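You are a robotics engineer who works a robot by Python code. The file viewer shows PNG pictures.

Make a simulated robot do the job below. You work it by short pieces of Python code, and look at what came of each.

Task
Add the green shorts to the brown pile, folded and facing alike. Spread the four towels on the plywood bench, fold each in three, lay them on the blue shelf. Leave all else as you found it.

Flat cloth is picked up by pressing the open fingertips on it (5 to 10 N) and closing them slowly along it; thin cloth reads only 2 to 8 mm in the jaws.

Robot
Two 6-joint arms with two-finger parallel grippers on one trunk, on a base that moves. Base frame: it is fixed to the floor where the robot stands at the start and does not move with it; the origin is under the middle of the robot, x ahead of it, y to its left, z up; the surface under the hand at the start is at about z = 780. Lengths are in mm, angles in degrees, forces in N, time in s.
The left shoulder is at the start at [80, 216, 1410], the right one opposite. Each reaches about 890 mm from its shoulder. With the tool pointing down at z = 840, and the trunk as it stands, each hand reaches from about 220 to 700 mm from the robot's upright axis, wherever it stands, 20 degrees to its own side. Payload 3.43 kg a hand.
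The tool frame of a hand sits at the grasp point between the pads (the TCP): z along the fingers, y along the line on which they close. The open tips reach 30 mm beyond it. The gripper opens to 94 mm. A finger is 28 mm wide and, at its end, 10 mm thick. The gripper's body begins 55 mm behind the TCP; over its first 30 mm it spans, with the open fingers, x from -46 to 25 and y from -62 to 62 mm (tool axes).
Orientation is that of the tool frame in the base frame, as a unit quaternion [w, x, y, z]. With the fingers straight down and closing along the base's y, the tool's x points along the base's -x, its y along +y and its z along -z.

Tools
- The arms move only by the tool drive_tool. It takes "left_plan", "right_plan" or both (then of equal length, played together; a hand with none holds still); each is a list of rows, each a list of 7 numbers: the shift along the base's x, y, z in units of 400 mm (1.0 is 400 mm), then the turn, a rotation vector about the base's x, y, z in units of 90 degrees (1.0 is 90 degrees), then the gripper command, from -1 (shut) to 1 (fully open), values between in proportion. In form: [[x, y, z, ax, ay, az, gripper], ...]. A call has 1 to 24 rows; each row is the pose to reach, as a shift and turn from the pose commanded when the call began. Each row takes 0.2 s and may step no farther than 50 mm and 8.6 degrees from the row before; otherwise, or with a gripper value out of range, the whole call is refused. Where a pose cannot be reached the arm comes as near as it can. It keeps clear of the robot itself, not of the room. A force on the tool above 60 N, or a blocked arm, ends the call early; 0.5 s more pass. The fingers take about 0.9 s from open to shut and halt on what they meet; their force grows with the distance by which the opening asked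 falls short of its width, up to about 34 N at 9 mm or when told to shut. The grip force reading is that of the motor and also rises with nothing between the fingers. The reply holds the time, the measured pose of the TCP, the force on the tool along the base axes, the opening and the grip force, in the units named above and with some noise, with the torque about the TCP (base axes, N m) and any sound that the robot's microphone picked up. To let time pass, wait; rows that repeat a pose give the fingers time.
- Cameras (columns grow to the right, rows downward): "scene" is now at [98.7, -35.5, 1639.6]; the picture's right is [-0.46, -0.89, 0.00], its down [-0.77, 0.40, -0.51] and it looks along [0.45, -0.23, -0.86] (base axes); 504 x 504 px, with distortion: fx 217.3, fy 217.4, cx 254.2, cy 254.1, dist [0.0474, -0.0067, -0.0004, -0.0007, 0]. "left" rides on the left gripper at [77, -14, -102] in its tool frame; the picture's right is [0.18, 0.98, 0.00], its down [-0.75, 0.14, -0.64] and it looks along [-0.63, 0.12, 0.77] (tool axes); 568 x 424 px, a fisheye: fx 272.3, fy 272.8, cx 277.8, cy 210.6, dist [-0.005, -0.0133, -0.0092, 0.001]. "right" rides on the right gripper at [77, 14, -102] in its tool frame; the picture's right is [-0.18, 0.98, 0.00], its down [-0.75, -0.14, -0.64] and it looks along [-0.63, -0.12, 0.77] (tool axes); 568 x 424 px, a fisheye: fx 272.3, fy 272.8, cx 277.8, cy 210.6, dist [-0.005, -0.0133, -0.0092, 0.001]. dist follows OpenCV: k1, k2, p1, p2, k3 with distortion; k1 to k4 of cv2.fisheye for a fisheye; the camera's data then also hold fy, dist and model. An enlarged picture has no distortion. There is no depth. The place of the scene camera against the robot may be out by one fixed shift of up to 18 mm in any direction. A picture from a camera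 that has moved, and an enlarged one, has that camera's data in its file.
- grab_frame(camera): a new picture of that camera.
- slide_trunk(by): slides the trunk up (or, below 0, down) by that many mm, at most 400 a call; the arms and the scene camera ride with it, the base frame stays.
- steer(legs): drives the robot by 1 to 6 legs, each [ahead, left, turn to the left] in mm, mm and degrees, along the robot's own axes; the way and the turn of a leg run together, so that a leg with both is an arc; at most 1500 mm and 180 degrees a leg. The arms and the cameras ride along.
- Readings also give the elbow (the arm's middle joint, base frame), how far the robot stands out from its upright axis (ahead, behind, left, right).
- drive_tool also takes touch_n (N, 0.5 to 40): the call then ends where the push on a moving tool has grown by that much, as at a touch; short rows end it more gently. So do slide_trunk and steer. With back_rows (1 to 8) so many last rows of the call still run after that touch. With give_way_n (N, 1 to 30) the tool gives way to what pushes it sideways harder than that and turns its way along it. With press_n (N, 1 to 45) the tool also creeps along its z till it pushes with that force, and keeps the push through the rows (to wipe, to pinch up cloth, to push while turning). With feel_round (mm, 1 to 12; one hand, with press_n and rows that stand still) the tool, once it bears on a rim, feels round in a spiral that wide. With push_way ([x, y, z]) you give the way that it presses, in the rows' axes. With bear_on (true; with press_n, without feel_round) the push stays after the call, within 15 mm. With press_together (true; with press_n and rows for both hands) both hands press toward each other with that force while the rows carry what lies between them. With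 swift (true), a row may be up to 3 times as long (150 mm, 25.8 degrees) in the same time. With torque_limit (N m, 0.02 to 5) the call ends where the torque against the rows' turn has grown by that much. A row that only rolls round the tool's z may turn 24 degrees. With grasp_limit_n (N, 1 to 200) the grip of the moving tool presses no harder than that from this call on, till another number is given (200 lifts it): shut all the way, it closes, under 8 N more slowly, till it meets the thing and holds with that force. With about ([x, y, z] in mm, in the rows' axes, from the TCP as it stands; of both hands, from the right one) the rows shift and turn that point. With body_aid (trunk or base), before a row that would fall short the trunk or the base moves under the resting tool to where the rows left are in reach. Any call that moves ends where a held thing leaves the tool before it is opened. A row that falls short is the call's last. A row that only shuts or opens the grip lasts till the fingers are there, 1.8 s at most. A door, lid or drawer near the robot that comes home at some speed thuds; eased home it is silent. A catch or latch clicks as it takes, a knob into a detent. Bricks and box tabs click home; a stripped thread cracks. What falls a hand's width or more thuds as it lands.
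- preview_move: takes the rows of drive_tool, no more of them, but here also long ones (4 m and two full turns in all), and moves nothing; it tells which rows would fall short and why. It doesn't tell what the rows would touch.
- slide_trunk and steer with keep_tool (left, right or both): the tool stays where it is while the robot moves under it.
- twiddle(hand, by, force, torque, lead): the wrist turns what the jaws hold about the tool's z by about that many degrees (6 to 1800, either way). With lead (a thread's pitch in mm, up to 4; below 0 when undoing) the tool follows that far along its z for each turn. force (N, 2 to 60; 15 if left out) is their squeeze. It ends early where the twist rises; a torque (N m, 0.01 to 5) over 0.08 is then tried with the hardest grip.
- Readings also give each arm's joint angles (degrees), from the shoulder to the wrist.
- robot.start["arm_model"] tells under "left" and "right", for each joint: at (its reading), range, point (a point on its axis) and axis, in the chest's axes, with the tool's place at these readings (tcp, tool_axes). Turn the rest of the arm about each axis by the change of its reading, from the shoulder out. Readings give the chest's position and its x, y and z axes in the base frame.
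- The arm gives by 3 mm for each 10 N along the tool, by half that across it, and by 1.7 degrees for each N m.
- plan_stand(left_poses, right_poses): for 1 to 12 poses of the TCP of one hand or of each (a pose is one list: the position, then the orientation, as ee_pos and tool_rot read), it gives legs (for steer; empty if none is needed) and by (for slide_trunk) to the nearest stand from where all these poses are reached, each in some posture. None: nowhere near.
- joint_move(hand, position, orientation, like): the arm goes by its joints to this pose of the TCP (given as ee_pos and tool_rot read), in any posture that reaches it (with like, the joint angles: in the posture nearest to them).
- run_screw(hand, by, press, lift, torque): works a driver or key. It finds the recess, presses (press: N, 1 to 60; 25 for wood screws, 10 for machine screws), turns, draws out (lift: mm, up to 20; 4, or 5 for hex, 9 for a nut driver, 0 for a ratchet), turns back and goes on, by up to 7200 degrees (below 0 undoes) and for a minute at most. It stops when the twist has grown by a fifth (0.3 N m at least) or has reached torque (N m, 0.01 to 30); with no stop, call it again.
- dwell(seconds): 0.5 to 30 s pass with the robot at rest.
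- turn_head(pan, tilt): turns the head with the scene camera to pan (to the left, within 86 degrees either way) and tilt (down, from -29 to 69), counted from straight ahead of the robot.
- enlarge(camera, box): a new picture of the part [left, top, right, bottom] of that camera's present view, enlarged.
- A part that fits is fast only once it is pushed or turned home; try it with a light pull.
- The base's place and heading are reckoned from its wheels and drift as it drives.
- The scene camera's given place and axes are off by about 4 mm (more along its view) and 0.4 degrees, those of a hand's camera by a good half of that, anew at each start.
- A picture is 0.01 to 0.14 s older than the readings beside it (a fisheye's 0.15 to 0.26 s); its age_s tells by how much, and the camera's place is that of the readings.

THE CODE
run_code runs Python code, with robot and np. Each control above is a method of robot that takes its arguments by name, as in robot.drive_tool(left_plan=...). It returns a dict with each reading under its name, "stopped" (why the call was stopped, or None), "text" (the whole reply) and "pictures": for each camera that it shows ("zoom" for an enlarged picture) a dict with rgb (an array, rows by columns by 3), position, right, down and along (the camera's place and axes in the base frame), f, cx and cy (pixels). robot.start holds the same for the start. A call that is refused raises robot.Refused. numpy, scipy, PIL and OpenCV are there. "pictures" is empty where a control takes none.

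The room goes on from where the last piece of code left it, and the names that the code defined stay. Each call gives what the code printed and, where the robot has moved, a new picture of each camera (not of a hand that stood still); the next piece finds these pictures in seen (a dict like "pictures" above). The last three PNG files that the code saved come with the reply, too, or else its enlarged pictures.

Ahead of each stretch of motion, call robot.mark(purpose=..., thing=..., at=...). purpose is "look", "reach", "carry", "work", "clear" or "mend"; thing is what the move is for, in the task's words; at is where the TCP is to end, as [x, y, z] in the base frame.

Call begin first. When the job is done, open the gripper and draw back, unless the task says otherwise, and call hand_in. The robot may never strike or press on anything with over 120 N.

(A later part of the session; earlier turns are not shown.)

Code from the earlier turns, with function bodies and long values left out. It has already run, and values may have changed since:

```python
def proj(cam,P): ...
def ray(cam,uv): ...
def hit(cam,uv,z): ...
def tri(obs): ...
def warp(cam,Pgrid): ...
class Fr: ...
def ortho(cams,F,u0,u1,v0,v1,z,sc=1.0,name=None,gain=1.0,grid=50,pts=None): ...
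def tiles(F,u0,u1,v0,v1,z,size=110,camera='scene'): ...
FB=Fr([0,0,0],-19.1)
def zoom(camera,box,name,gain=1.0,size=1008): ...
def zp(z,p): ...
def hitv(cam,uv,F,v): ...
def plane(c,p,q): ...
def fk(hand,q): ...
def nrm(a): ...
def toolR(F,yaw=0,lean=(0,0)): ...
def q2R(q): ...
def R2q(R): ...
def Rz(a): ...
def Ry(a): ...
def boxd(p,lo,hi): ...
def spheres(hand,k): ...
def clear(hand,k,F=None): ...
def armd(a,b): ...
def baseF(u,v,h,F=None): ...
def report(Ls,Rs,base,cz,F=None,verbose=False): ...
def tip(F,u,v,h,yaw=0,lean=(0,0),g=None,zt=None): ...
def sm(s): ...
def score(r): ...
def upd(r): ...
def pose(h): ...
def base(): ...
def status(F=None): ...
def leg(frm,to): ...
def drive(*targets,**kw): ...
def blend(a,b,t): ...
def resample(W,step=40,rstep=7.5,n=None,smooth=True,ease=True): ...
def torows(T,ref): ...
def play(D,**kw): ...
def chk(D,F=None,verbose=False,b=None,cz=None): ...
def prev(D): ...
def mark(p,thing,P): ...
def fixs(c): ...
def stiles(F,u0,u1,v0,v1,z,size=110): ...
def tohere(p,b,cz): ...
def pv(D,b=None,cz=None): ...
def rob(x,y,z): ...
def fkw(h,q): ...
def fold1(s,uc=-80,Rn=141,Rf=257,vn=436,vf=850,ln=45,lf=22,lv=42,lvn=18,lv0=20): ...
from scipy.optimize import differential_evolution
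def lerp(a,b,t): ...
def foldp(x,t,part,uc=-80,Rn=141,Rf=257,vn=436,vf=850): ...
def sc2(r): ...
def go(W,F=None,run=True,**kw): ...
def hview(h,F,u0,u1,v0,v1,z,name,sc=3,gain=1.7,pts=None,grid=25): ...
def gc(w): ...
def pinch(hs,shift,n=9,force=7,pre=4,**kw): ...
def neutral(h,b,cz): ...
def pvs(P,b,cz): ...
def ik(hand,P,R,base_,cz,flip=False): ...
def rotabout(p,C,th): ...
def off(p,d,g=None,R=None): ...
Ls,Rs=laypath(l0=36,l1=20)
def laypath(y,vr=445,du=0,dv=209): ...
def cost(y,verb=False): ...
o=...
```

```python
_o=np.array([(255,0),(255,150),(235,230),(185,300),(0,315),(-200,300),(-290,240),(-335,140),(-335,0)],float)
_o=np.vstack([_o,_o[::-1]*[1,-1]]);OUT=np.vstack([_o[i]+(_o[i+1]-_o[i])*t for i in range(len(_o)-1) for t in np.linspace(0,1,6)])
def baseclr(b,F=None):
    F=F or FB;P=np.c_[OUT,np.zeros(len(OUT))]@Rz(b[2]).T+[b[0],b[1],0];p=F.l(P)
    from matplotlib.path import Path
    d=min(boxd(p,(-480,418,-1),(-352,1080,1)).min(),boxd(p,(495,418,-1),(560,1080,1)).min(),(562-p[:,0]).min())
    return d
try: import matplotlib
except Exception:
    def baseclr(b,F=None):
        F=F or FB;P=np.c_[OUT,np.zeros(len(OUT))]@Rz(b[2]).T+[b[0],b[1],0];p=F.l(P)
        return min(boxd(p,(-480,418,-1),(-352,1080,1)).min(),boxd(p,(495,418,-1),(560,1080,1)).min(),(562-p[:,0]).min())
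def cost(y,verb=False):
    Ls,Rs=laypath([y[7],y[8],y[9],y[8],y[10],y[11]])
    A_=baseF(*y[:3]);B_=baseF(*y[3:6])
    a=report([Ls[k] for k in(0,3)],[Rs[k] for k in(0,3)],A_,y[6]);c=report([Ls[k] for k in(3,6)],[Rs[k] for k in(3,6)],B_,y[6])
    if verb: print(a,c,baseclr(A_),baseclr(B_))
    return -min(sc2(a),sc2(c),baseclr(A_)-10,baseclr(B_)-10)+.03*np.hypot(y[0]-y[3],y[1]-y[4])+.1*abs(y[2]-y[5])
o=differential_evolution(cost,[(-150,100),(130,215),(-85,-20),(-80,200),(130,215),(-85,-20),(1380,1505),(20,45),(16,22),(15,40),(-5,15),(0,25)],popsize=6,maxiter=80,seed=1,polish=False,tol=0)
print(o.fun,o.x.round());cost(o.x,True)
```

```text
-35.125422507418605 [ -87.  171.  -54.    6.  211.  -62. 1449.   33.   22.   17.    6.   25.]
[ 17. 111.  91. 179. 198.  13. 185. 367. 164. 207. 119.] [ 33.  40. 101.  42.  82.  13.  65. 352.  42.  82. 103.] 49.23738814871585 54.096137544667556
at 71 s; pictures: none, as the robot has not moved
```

```python
YL=[33,22,18,22,5,24];SA=baseF(-85,172,-54);SB=baseF(10,210,-60)
def arcbase(b0,b1,t):
    a,l,th=leg(b0,b1);th=np.radians(th*t);d=np.array([a,l])*t
    if abs(th)>1e-4: s=np.sin(th)/th;c=(1-np.cos(th))/th;d=np.array([[s,-c],[c,s]])@d
    w=Rz(b0[2])@np.array([d[0],d[1],0]);return (b0[0]+w[0],b0[1]+w[1],b0[2]+np.degrees(th))
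def carry(p,b0,b1):
    Rr=Rz(b1[2]-b0[2]);return (Rr@(p[0]-[b0[0],b0[1],0])+[b1[0],b1[1],0],Rr@p[1],p[2])
def chkdrive(targets,Lp=None,Rp=None,cz=None,b0=None,F=None):
    b,c=base();b0=b0 or b;cz=cz or c;Lp=Lp or (*pose('left'),0);Rp=Rp or (*pose('right'),0);rs=[];bc=[];a=b0
    for t_ in targets:
        for t in np.linspace(0,1,12):
            bb=arcbase(a,t_,t);rs.append(report([carry(Lp,b0,bb)],[carry(Rp,b0,bb)],bb,cz,F));bc.append(baseclr(bb,F))
        a=t_
    r=np.array(rs).min(0);print('drive: L',r[2:5],'R',r[7:10],'base',round(min(bc)))
b,cz=base()
L0_=carry(tip(FB,225,654,300,-180,(34,5)),SA,b);R0_=carry(tip(FB,225,445,300,0,(20,24)),SA,b)
print([FB.l(p[0]+30*p[1][:,2]).round() for p in(L0_,R0_)],report([L0_],[R0_],b,1450))
chkdrive([SA],L0_,R0_,1450)
Ls,Rs=laypath(YL)
print(pvs({'left':Ls[:4],'right':Rs[:4]},SA,1450),pvs({'left':Ls[3:],'right':Rs[3:]},SB,1450))
```

```text
[array([-430.,  676., 1082.]), array([-261.,  553., 1082.])] [ 13. 301. 159. 390. 271.   9. 332. 266. 508. 280. 114.]
drive: L [ 56. 284. 258.] R [250. 308. 280.] base 0
ok ok
at 71 s; pictures: scene
```

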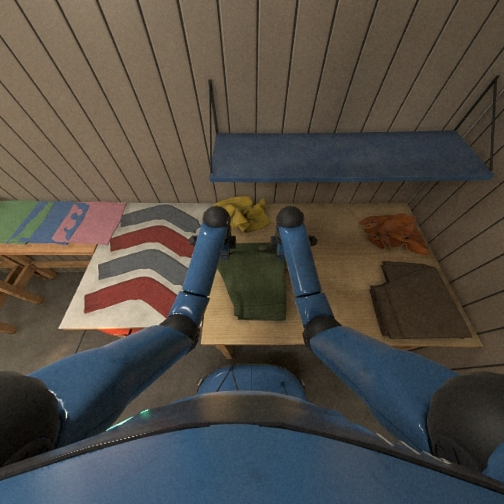

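```python
via=baseF(-50,135,-8)
chkdrive([via,SA],L0_,R0_,1450)
upd(robot.slide_trunk(by=82));status()
go({'left':[tip(FB,-321,680,275,-90,(0,18)),L0_],'right':[tip(FB,-112,680,275,90,(0,18)),R0_]},step=25,rstep=5);status()
upd(robot.turn_head(pan=0,tilt=58));
z=zoom('scene',[130,150,330,350],'a.png',1.9)
```

```text
drive: L [ 75. 307. 258.] R [265. 308. 280.] base 19
t 72.9 base [-223.  141. 1450.] h -0.1
left tip [-321.4  689.9  969.2] lean [-0.  4.] w 8.3 gf 33.5 F [0.5, -2.9, -1.4] q [-15, 20, 0, 92, -2, -108, -75]
right tip [-111.8  689.1  968.8] lean [-0.  4.] w 7.4 gf 31.3 F [0.6, 0.8, 0.3] q [-13, 20, 0, 92, -1, -108, -77]
rows 12 L [  5. 169.  84. 331. 271.] R [  4. 171.  84. 331. 273.] arms 114.0
t 76.0 base [-223.  142. 1450.] h -0.1
left tip [-430.   675.7 1083.1] lean [18. 31.] w 7.0 gf 28.6 F [-3.0, -5.7, -2.5] q [9, 7, 0, 125, 20, -102, -126]
right tip [-261.4  553.8 1083. ] lean [-8. 30.] w 6.9 gf 29.3 F [2.6, 1.0, -1.4] q [-46, 3, 0, 131, -17, -106, -16]
at 77 s; pictures: scene, right, left, a.png
```

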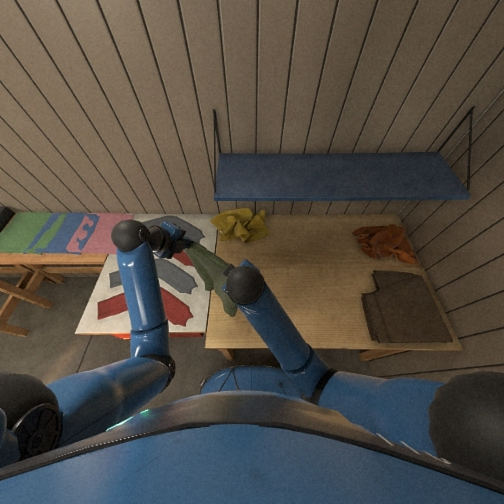

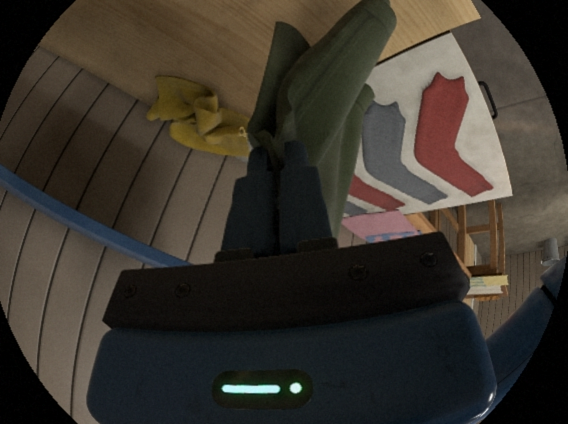

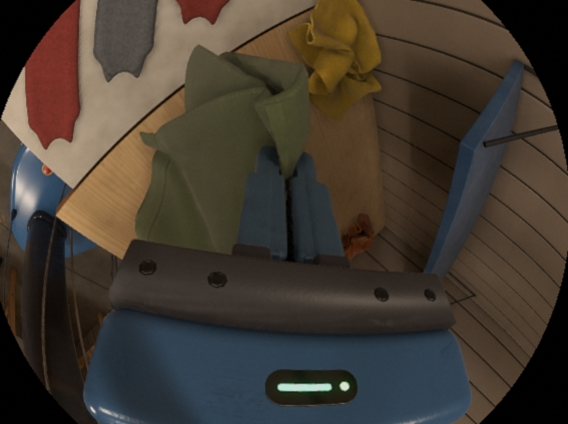

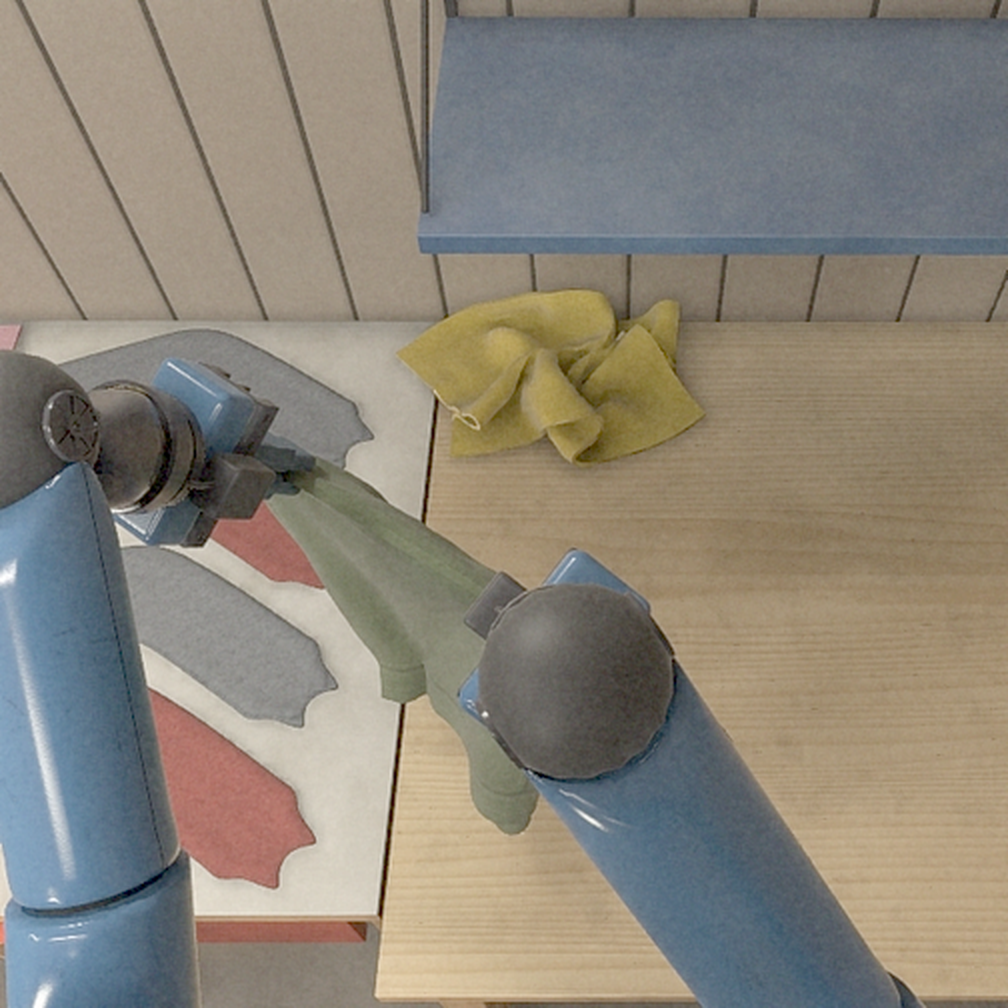

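```python
drive(via,SA);status()
T=stiles(FB,180,560,380,760,795,size=90)
ortho(T,FB,130,580,350,780,795,2.2,'a.png',gain=2.0,grid=25);
hview('right',FB,130,580,350,780,795,'b.png',sc=2.2,gain=2)
hview('left',FB,130,580,350,780,795,'c.png',sc=2.2,gain=2);
```

```text
t 83.3 base [ -88.  171. 1450.] h -54.4
left tip [ 225.8  650.8 1083. ] lean [34.  5.] w 6.7 gf 27.3 F [-4.4, -0.4, -2.9] q [9, 7, 0, 125, 20, -102, -126]
right tip [ 224.6  442.1 1083.4] lean [21. 25.] w 6.6 gf 28.1 F [2.9, -0.4, -1.5] q [-46, 3, 0, 131, -17, -106, -16]
at 87 s; pictures: scene, right, left, a.png, b.png, c.png
```

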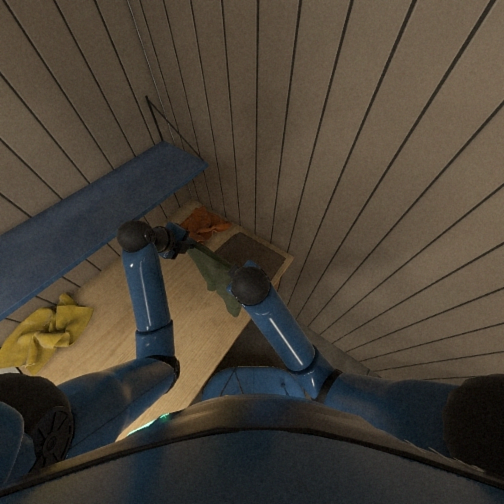

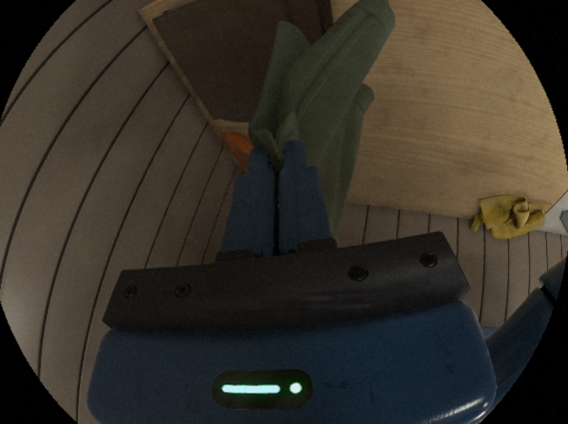

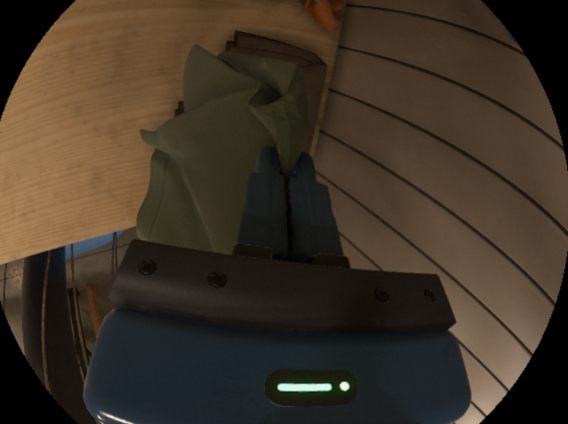

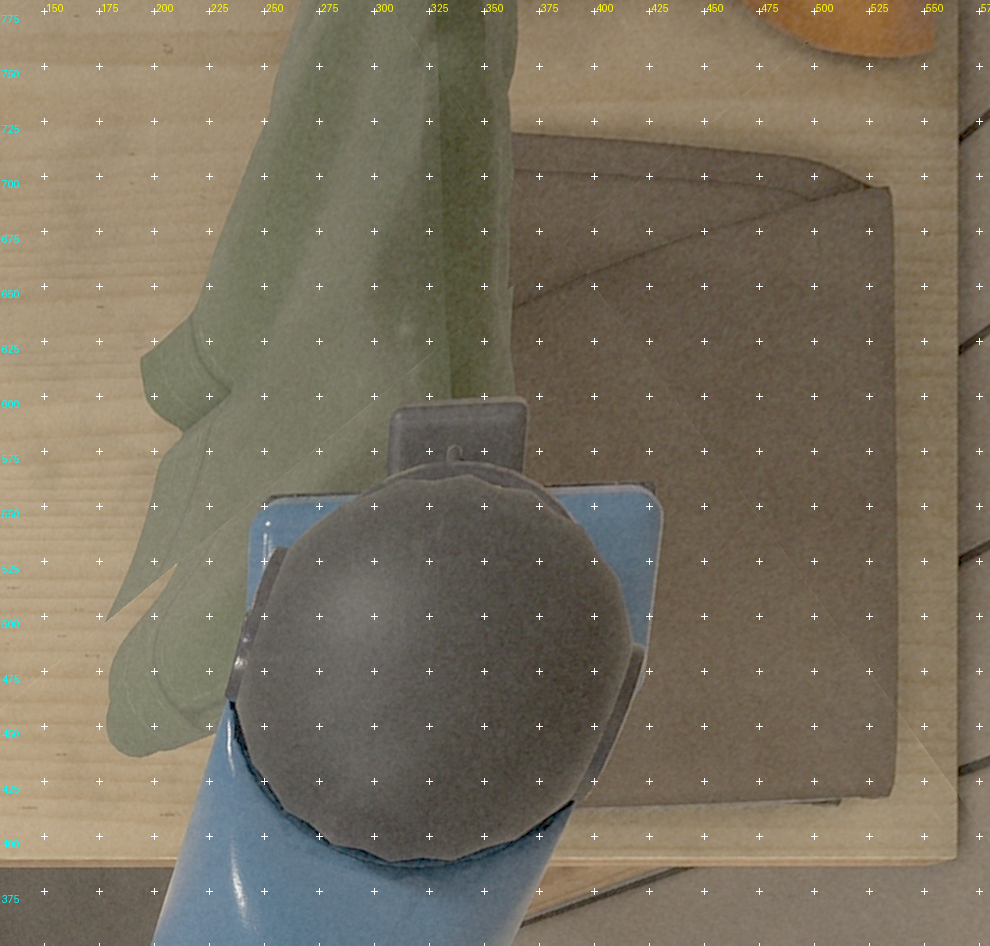

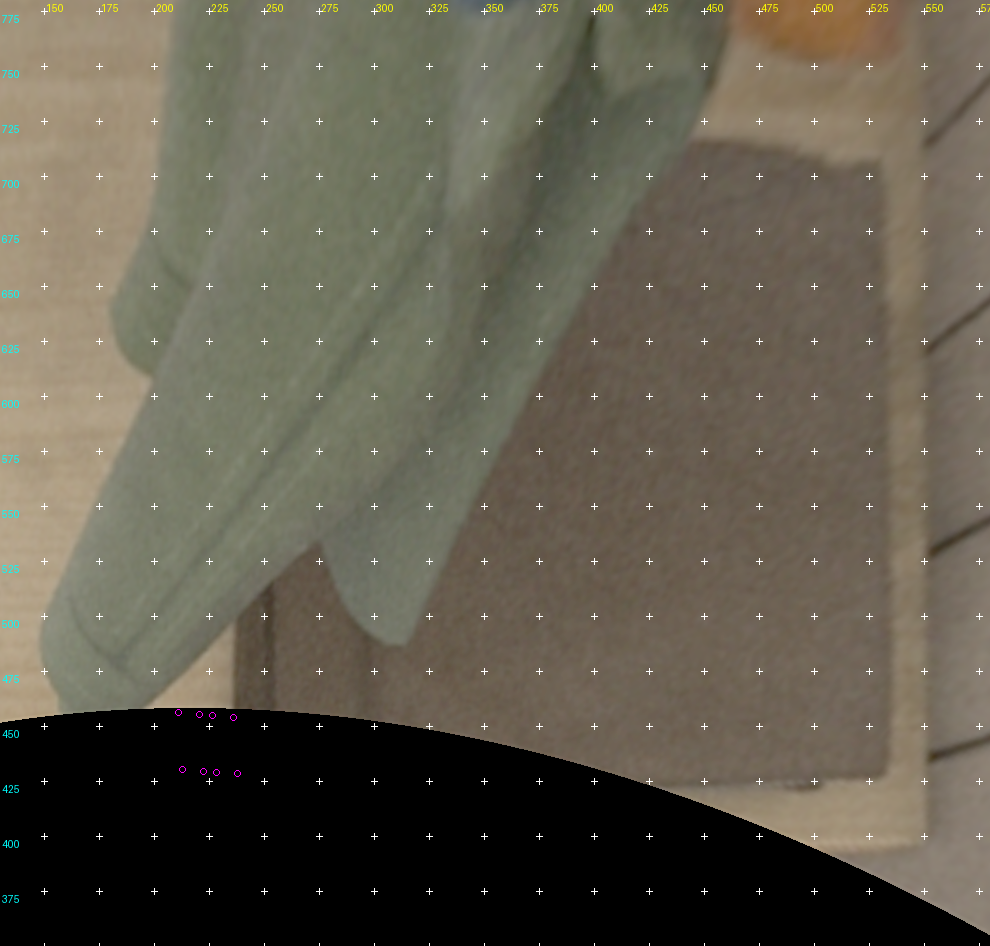

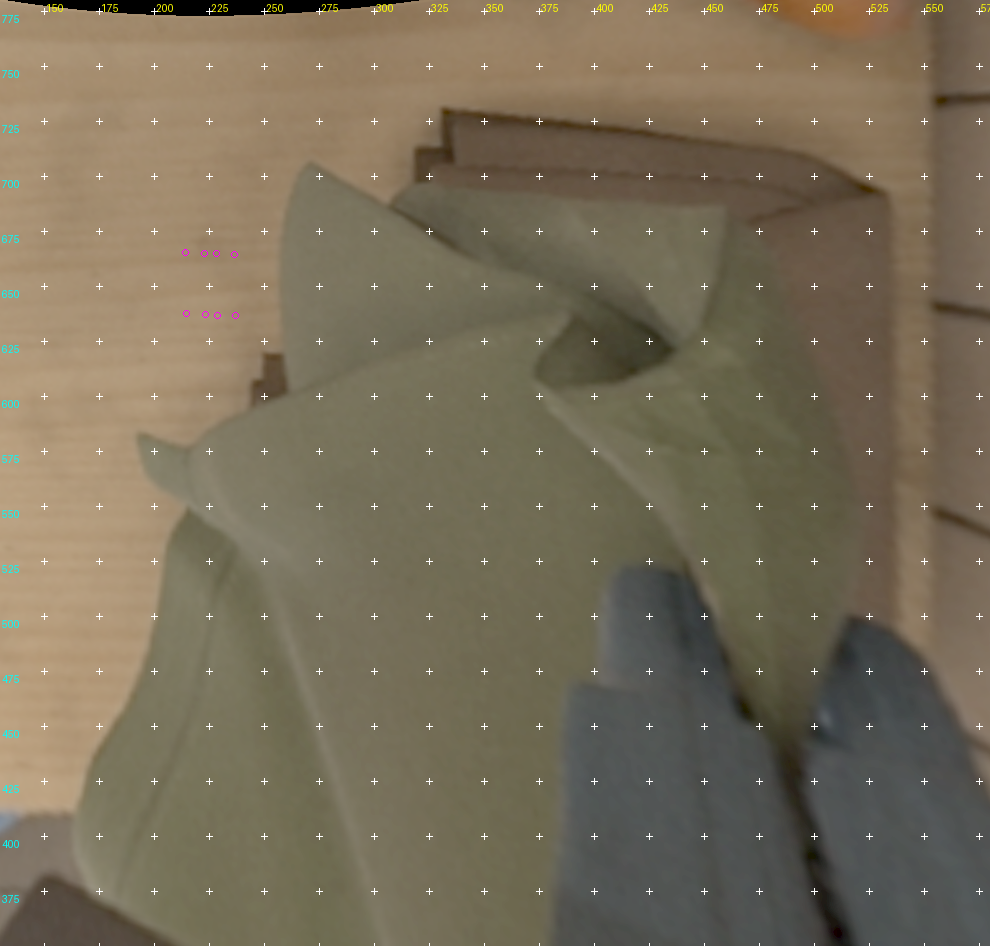

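```python
def layp(P,vr=445,dv=208):
    L=[];R=[]
    for u,h in P:
        t=np.clip((u-232)/265,0,1)
        L.append(tip(FB,u,vr+dv,h,-180,(33+(22-33)*t,5*(1-t))));R.append(tip(FB,u,vr,h,0,(19+3*t,24*(1-t))))
    return {'left':L,'right':R}
go(layp([(230,250),(245,215),(268,197),(335,178),(385,135)]),step=18);status()
z=zoom('scene',[170,200,310,340],'a.png',2.2)
z=zoom('left',[120,0,400,280],'b.png',2.0)
z=zoom('right',[150,0,430,260],'c.png',2.2)
```

```text
rows 16 L [ 14.  91.  85. 162. 185.] R [ 10. 162. 366. 151. 191.] arms 115.0
t 91.0 base [ -88.  171. 1450.] h -54.4
left tip [385.  653.3 916.6] lean [27.  2.] w 6.6 gf 27.3 F [-2.7, -1.3, -1.7] q [-5, 23, 0, 73, 12, -72, -122]
right tip [385.2 445.3 917. ] lean [21. 11.] w 6.6 gf 28.0 F [1.9, 0.9, 0.6] q [-26, 9, 0, 93, -13, -84, -30]
at 91 s; pictures: scene, right, left, a.png, b.png, c.png
```

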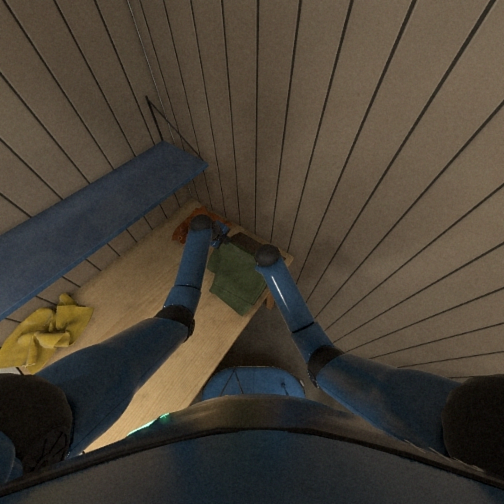

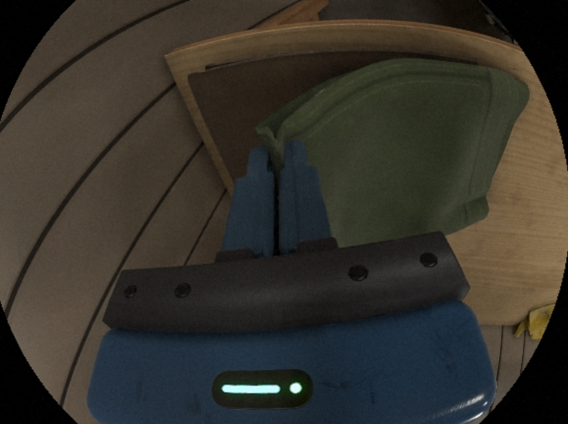

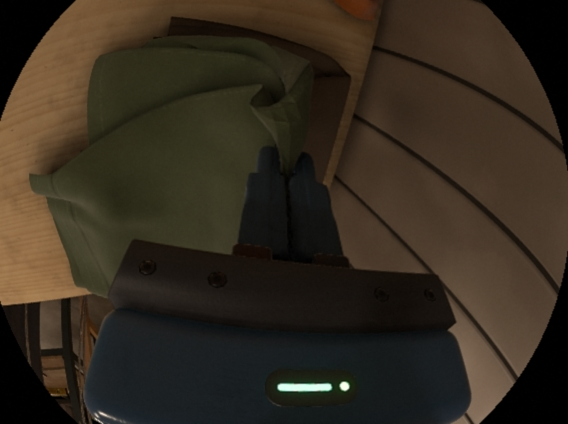

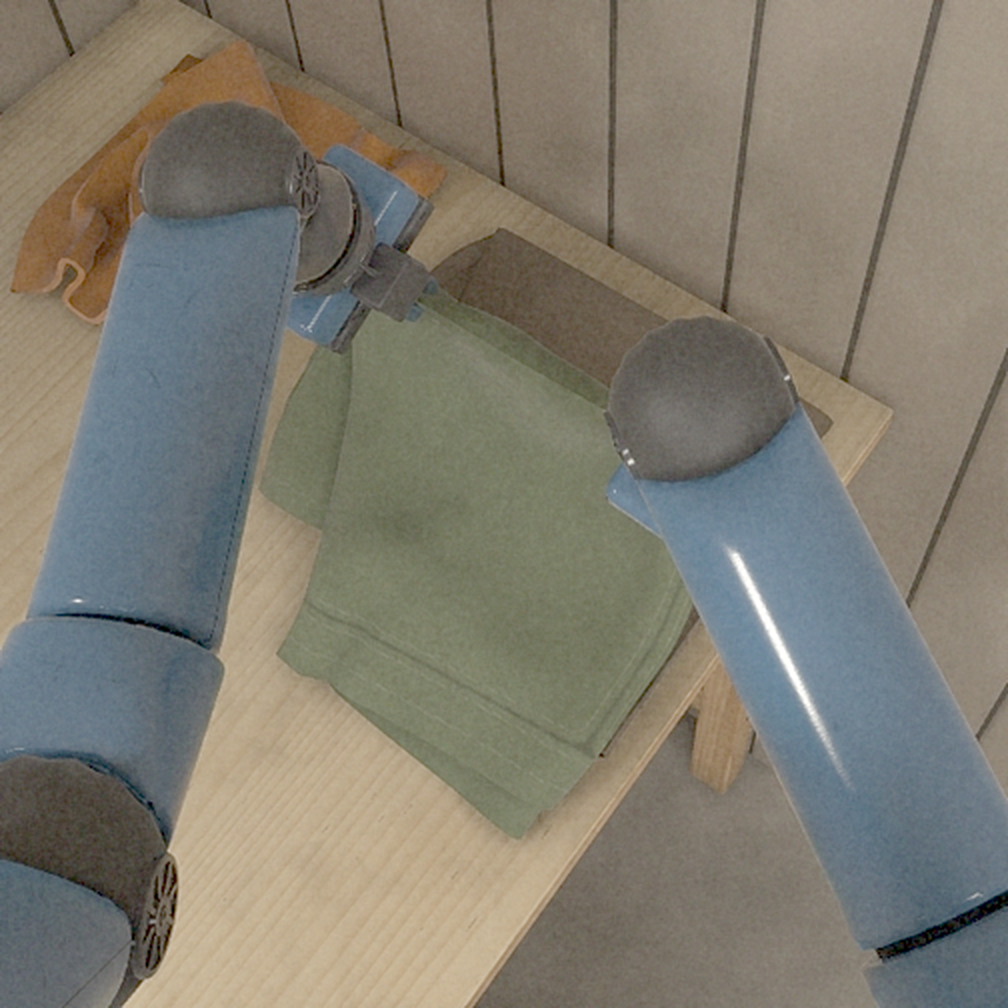

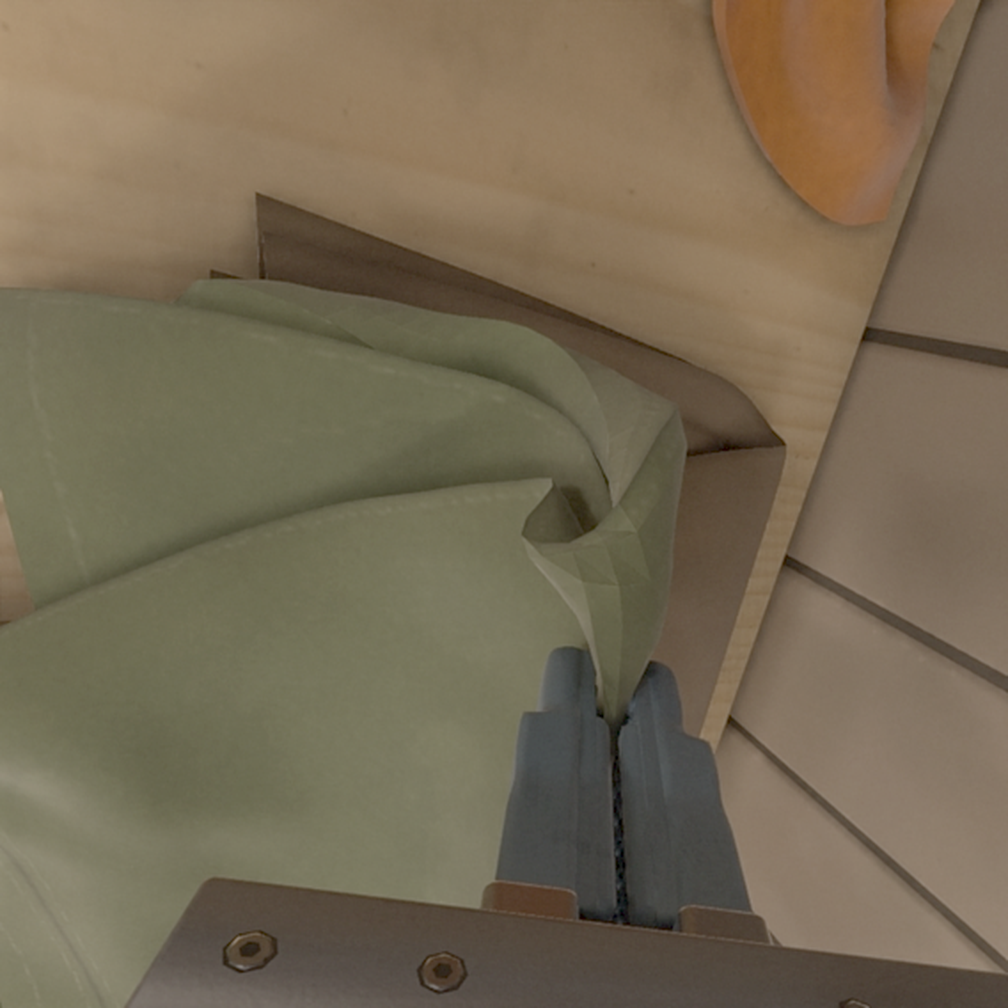

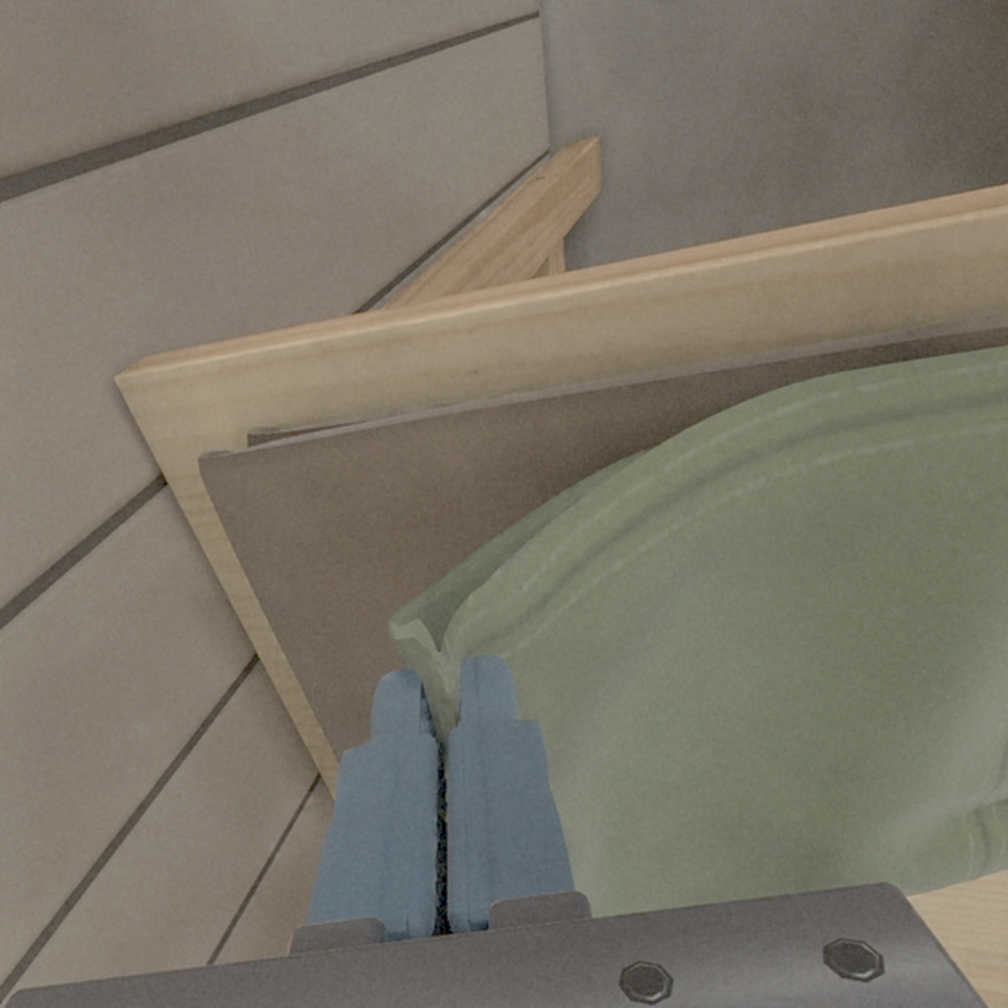

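```python
chkdrive([SB])
drive(SB,keep_tool='both');status()
go(layp([(440,88),(480,52),(503,30)],vr=444),step=18);status()
z=zoom('scene',[170,200,330,360],'a.png',2.2)
z=zoom('left',[20,0,400,280],'b.png',2.0)
z=zoom('right',[150,0,560,260],'c.png',2.2)
```

```text
drive: L [108.  20. 184.] R [366.  29. 191.] base 47
t 94.2 base [  11.  212. 1450.] h -60.1
left tip [386.4 654.5 916.9] lean [27.  2.] w 6.6 gf 27.7 F [-2.6, -0.1, -2.1] q [4, 3, 0, 100, 13, -80, -123]
right tip [386.3 446.6 916.8] lean [21. 11.] w 6.6 gf 27.7 F [-0.5, -0.1, -0.4] q [-41, 1, 0, 104, -16, -88, -21]
rows 10 L [ 36.  37. 111.  36.  87.] R [ 15.  74. 352.  36.  87.] arms 103.0
OFF left 14
OFF right 14
t 96.7 base [   2.  208. 1451.] h -60.0
left tip [498.1 651.7 824.6] lean [22.  0.] w 7.0 gf 28.9 F [2.1, 4.7, 21.9] q [-4, 25, 0, 53, 11, -59, -120]
right tip [496.5 445.8 824. ] lean [22.  1.] w 7.0 gf 30.3 F [3.5, 9.3, 21.8] q [-29, 15, 0, 68, -19, -72, -27]
at 99 s; pictures: scene, right, left, a.png, b.png, c.png
```

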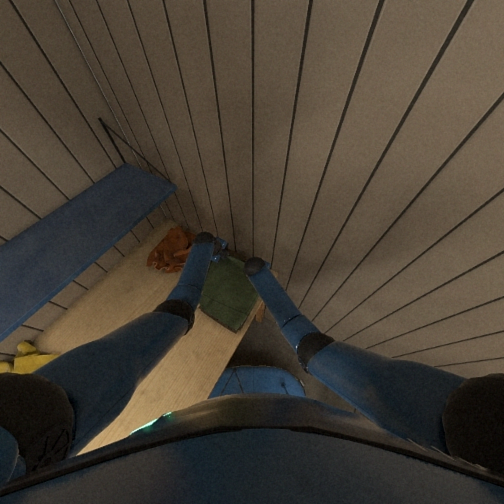

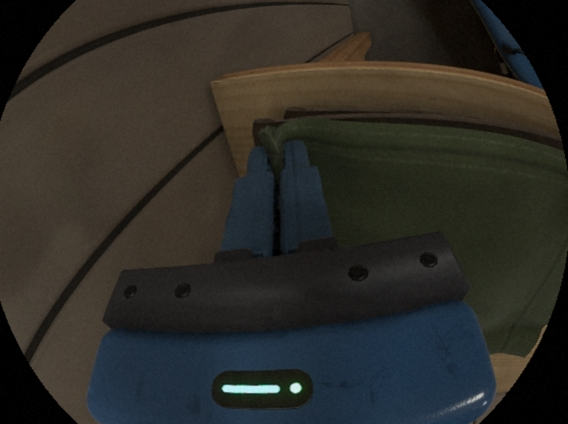

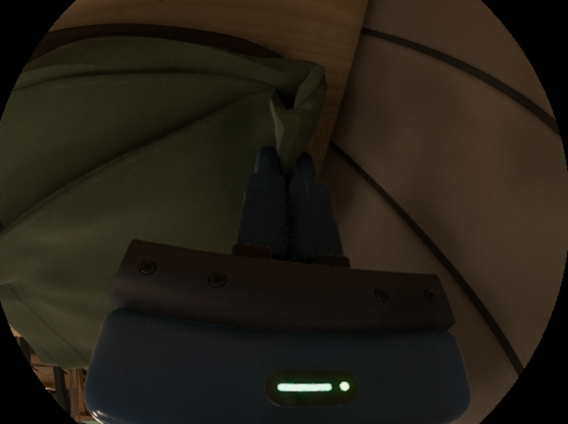

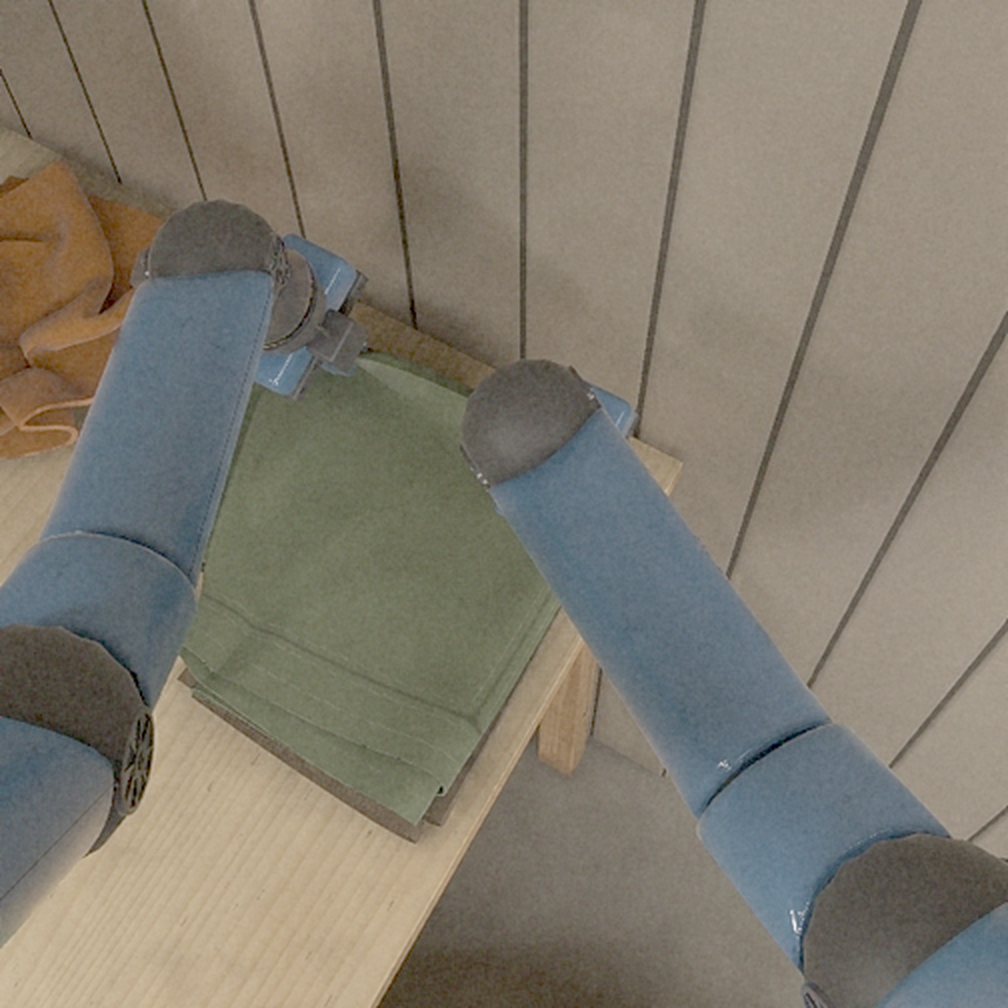

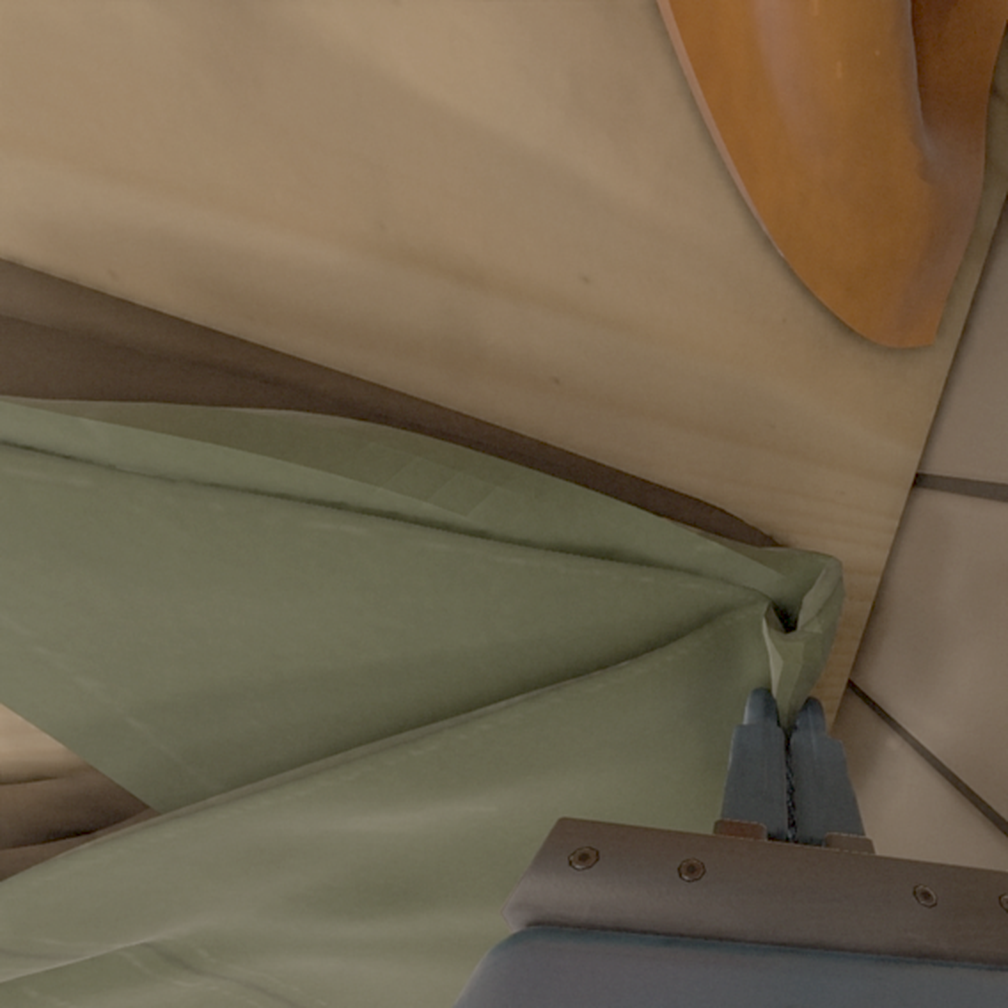

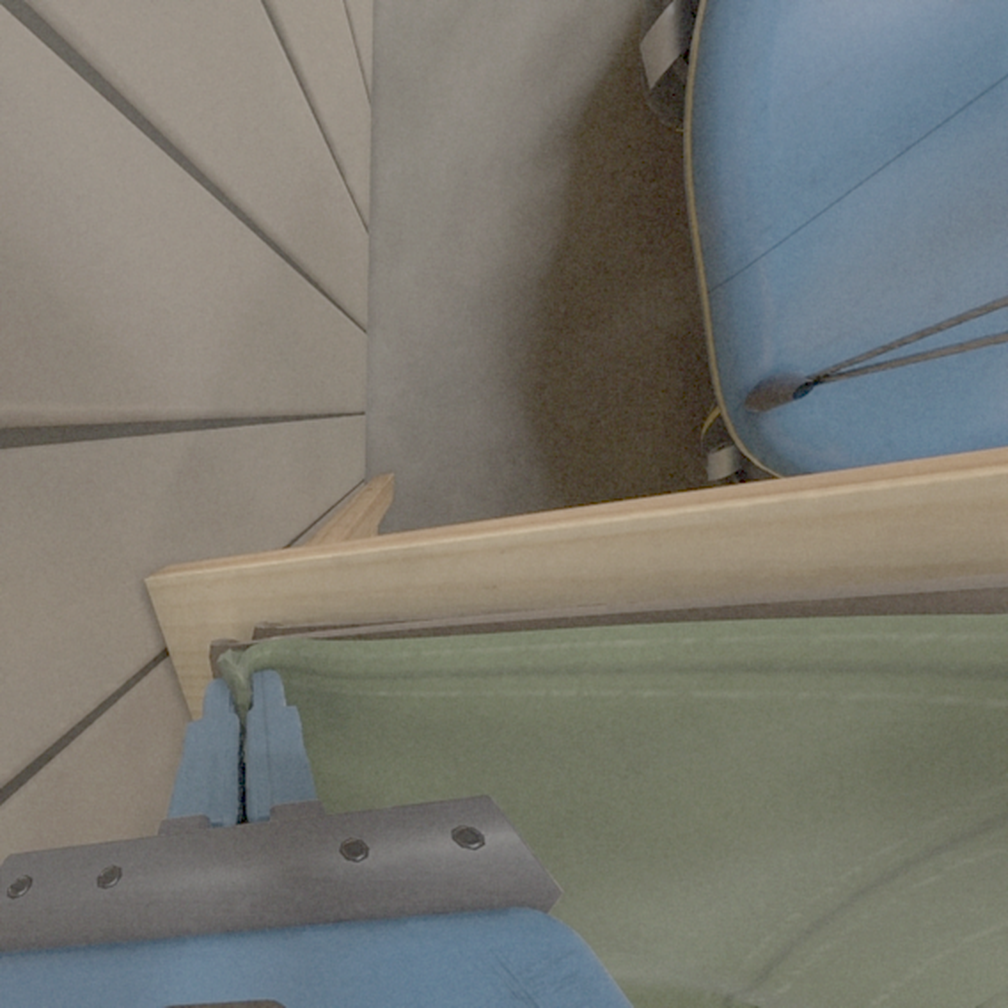

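```python
mark('clear','green shorts',FB.w(430,445,930))
def two(u,h,l,g,vr=445,dv=207): return tip(FB,u,vr+dv,h,-180,(l,0),g),tip(FB,u,vr,h,0,(l,0),g)
P=[two(498,50,22,0),two(498,51,22,26),two(498,51,22,26),two(498,51,22,26),two(504,52,23,26),two(511,53,24,26),two(517,55,25,26),two(518,66,25,26),two(512,85,25,30),two(495,115,25,36),two(470,140,25,44),two(455,150,25,50)]
D={'left':[p[0] for p in P],'right':[p[1] for p in P]}
chk(D);t=pv(D);print(t)
if t.startswith('every'): play(D)
status()
z=zoom('scene',[170,200,330,360],'a.png',2.2)
z=zoom('left',[20,0,450,280],'b.png',2.0)
z=zoom('right',[100,0,560,260],'c.png',2.2)
```

```text
rows 12 L [ 34.  41.  97.  27. 107.] R [ 21.  80. 339.  27. 107.] arms 94.0
every row is in reach
OFF left 13
OFF right 14
t 101.9 base [  11.  212. 1450.] h -60.1
left tip [459.6 652.2 919.6] lean [25. -0.] w 49.8 gf 0.1 F [-1.0, -2.5, -1.3] q [-1, 14, 0, 87, 12, -80, -119]
right tip [461.4 442.7 920.3] lean [25. -1.] w 50.2 gf 0.1 F [-2.2, -1.2, -0.2] q [-35, 10, 0, 92, -23, -92, -28]
at 102 s; pictures: scene, right, left, a.png, b.png, c.png
```

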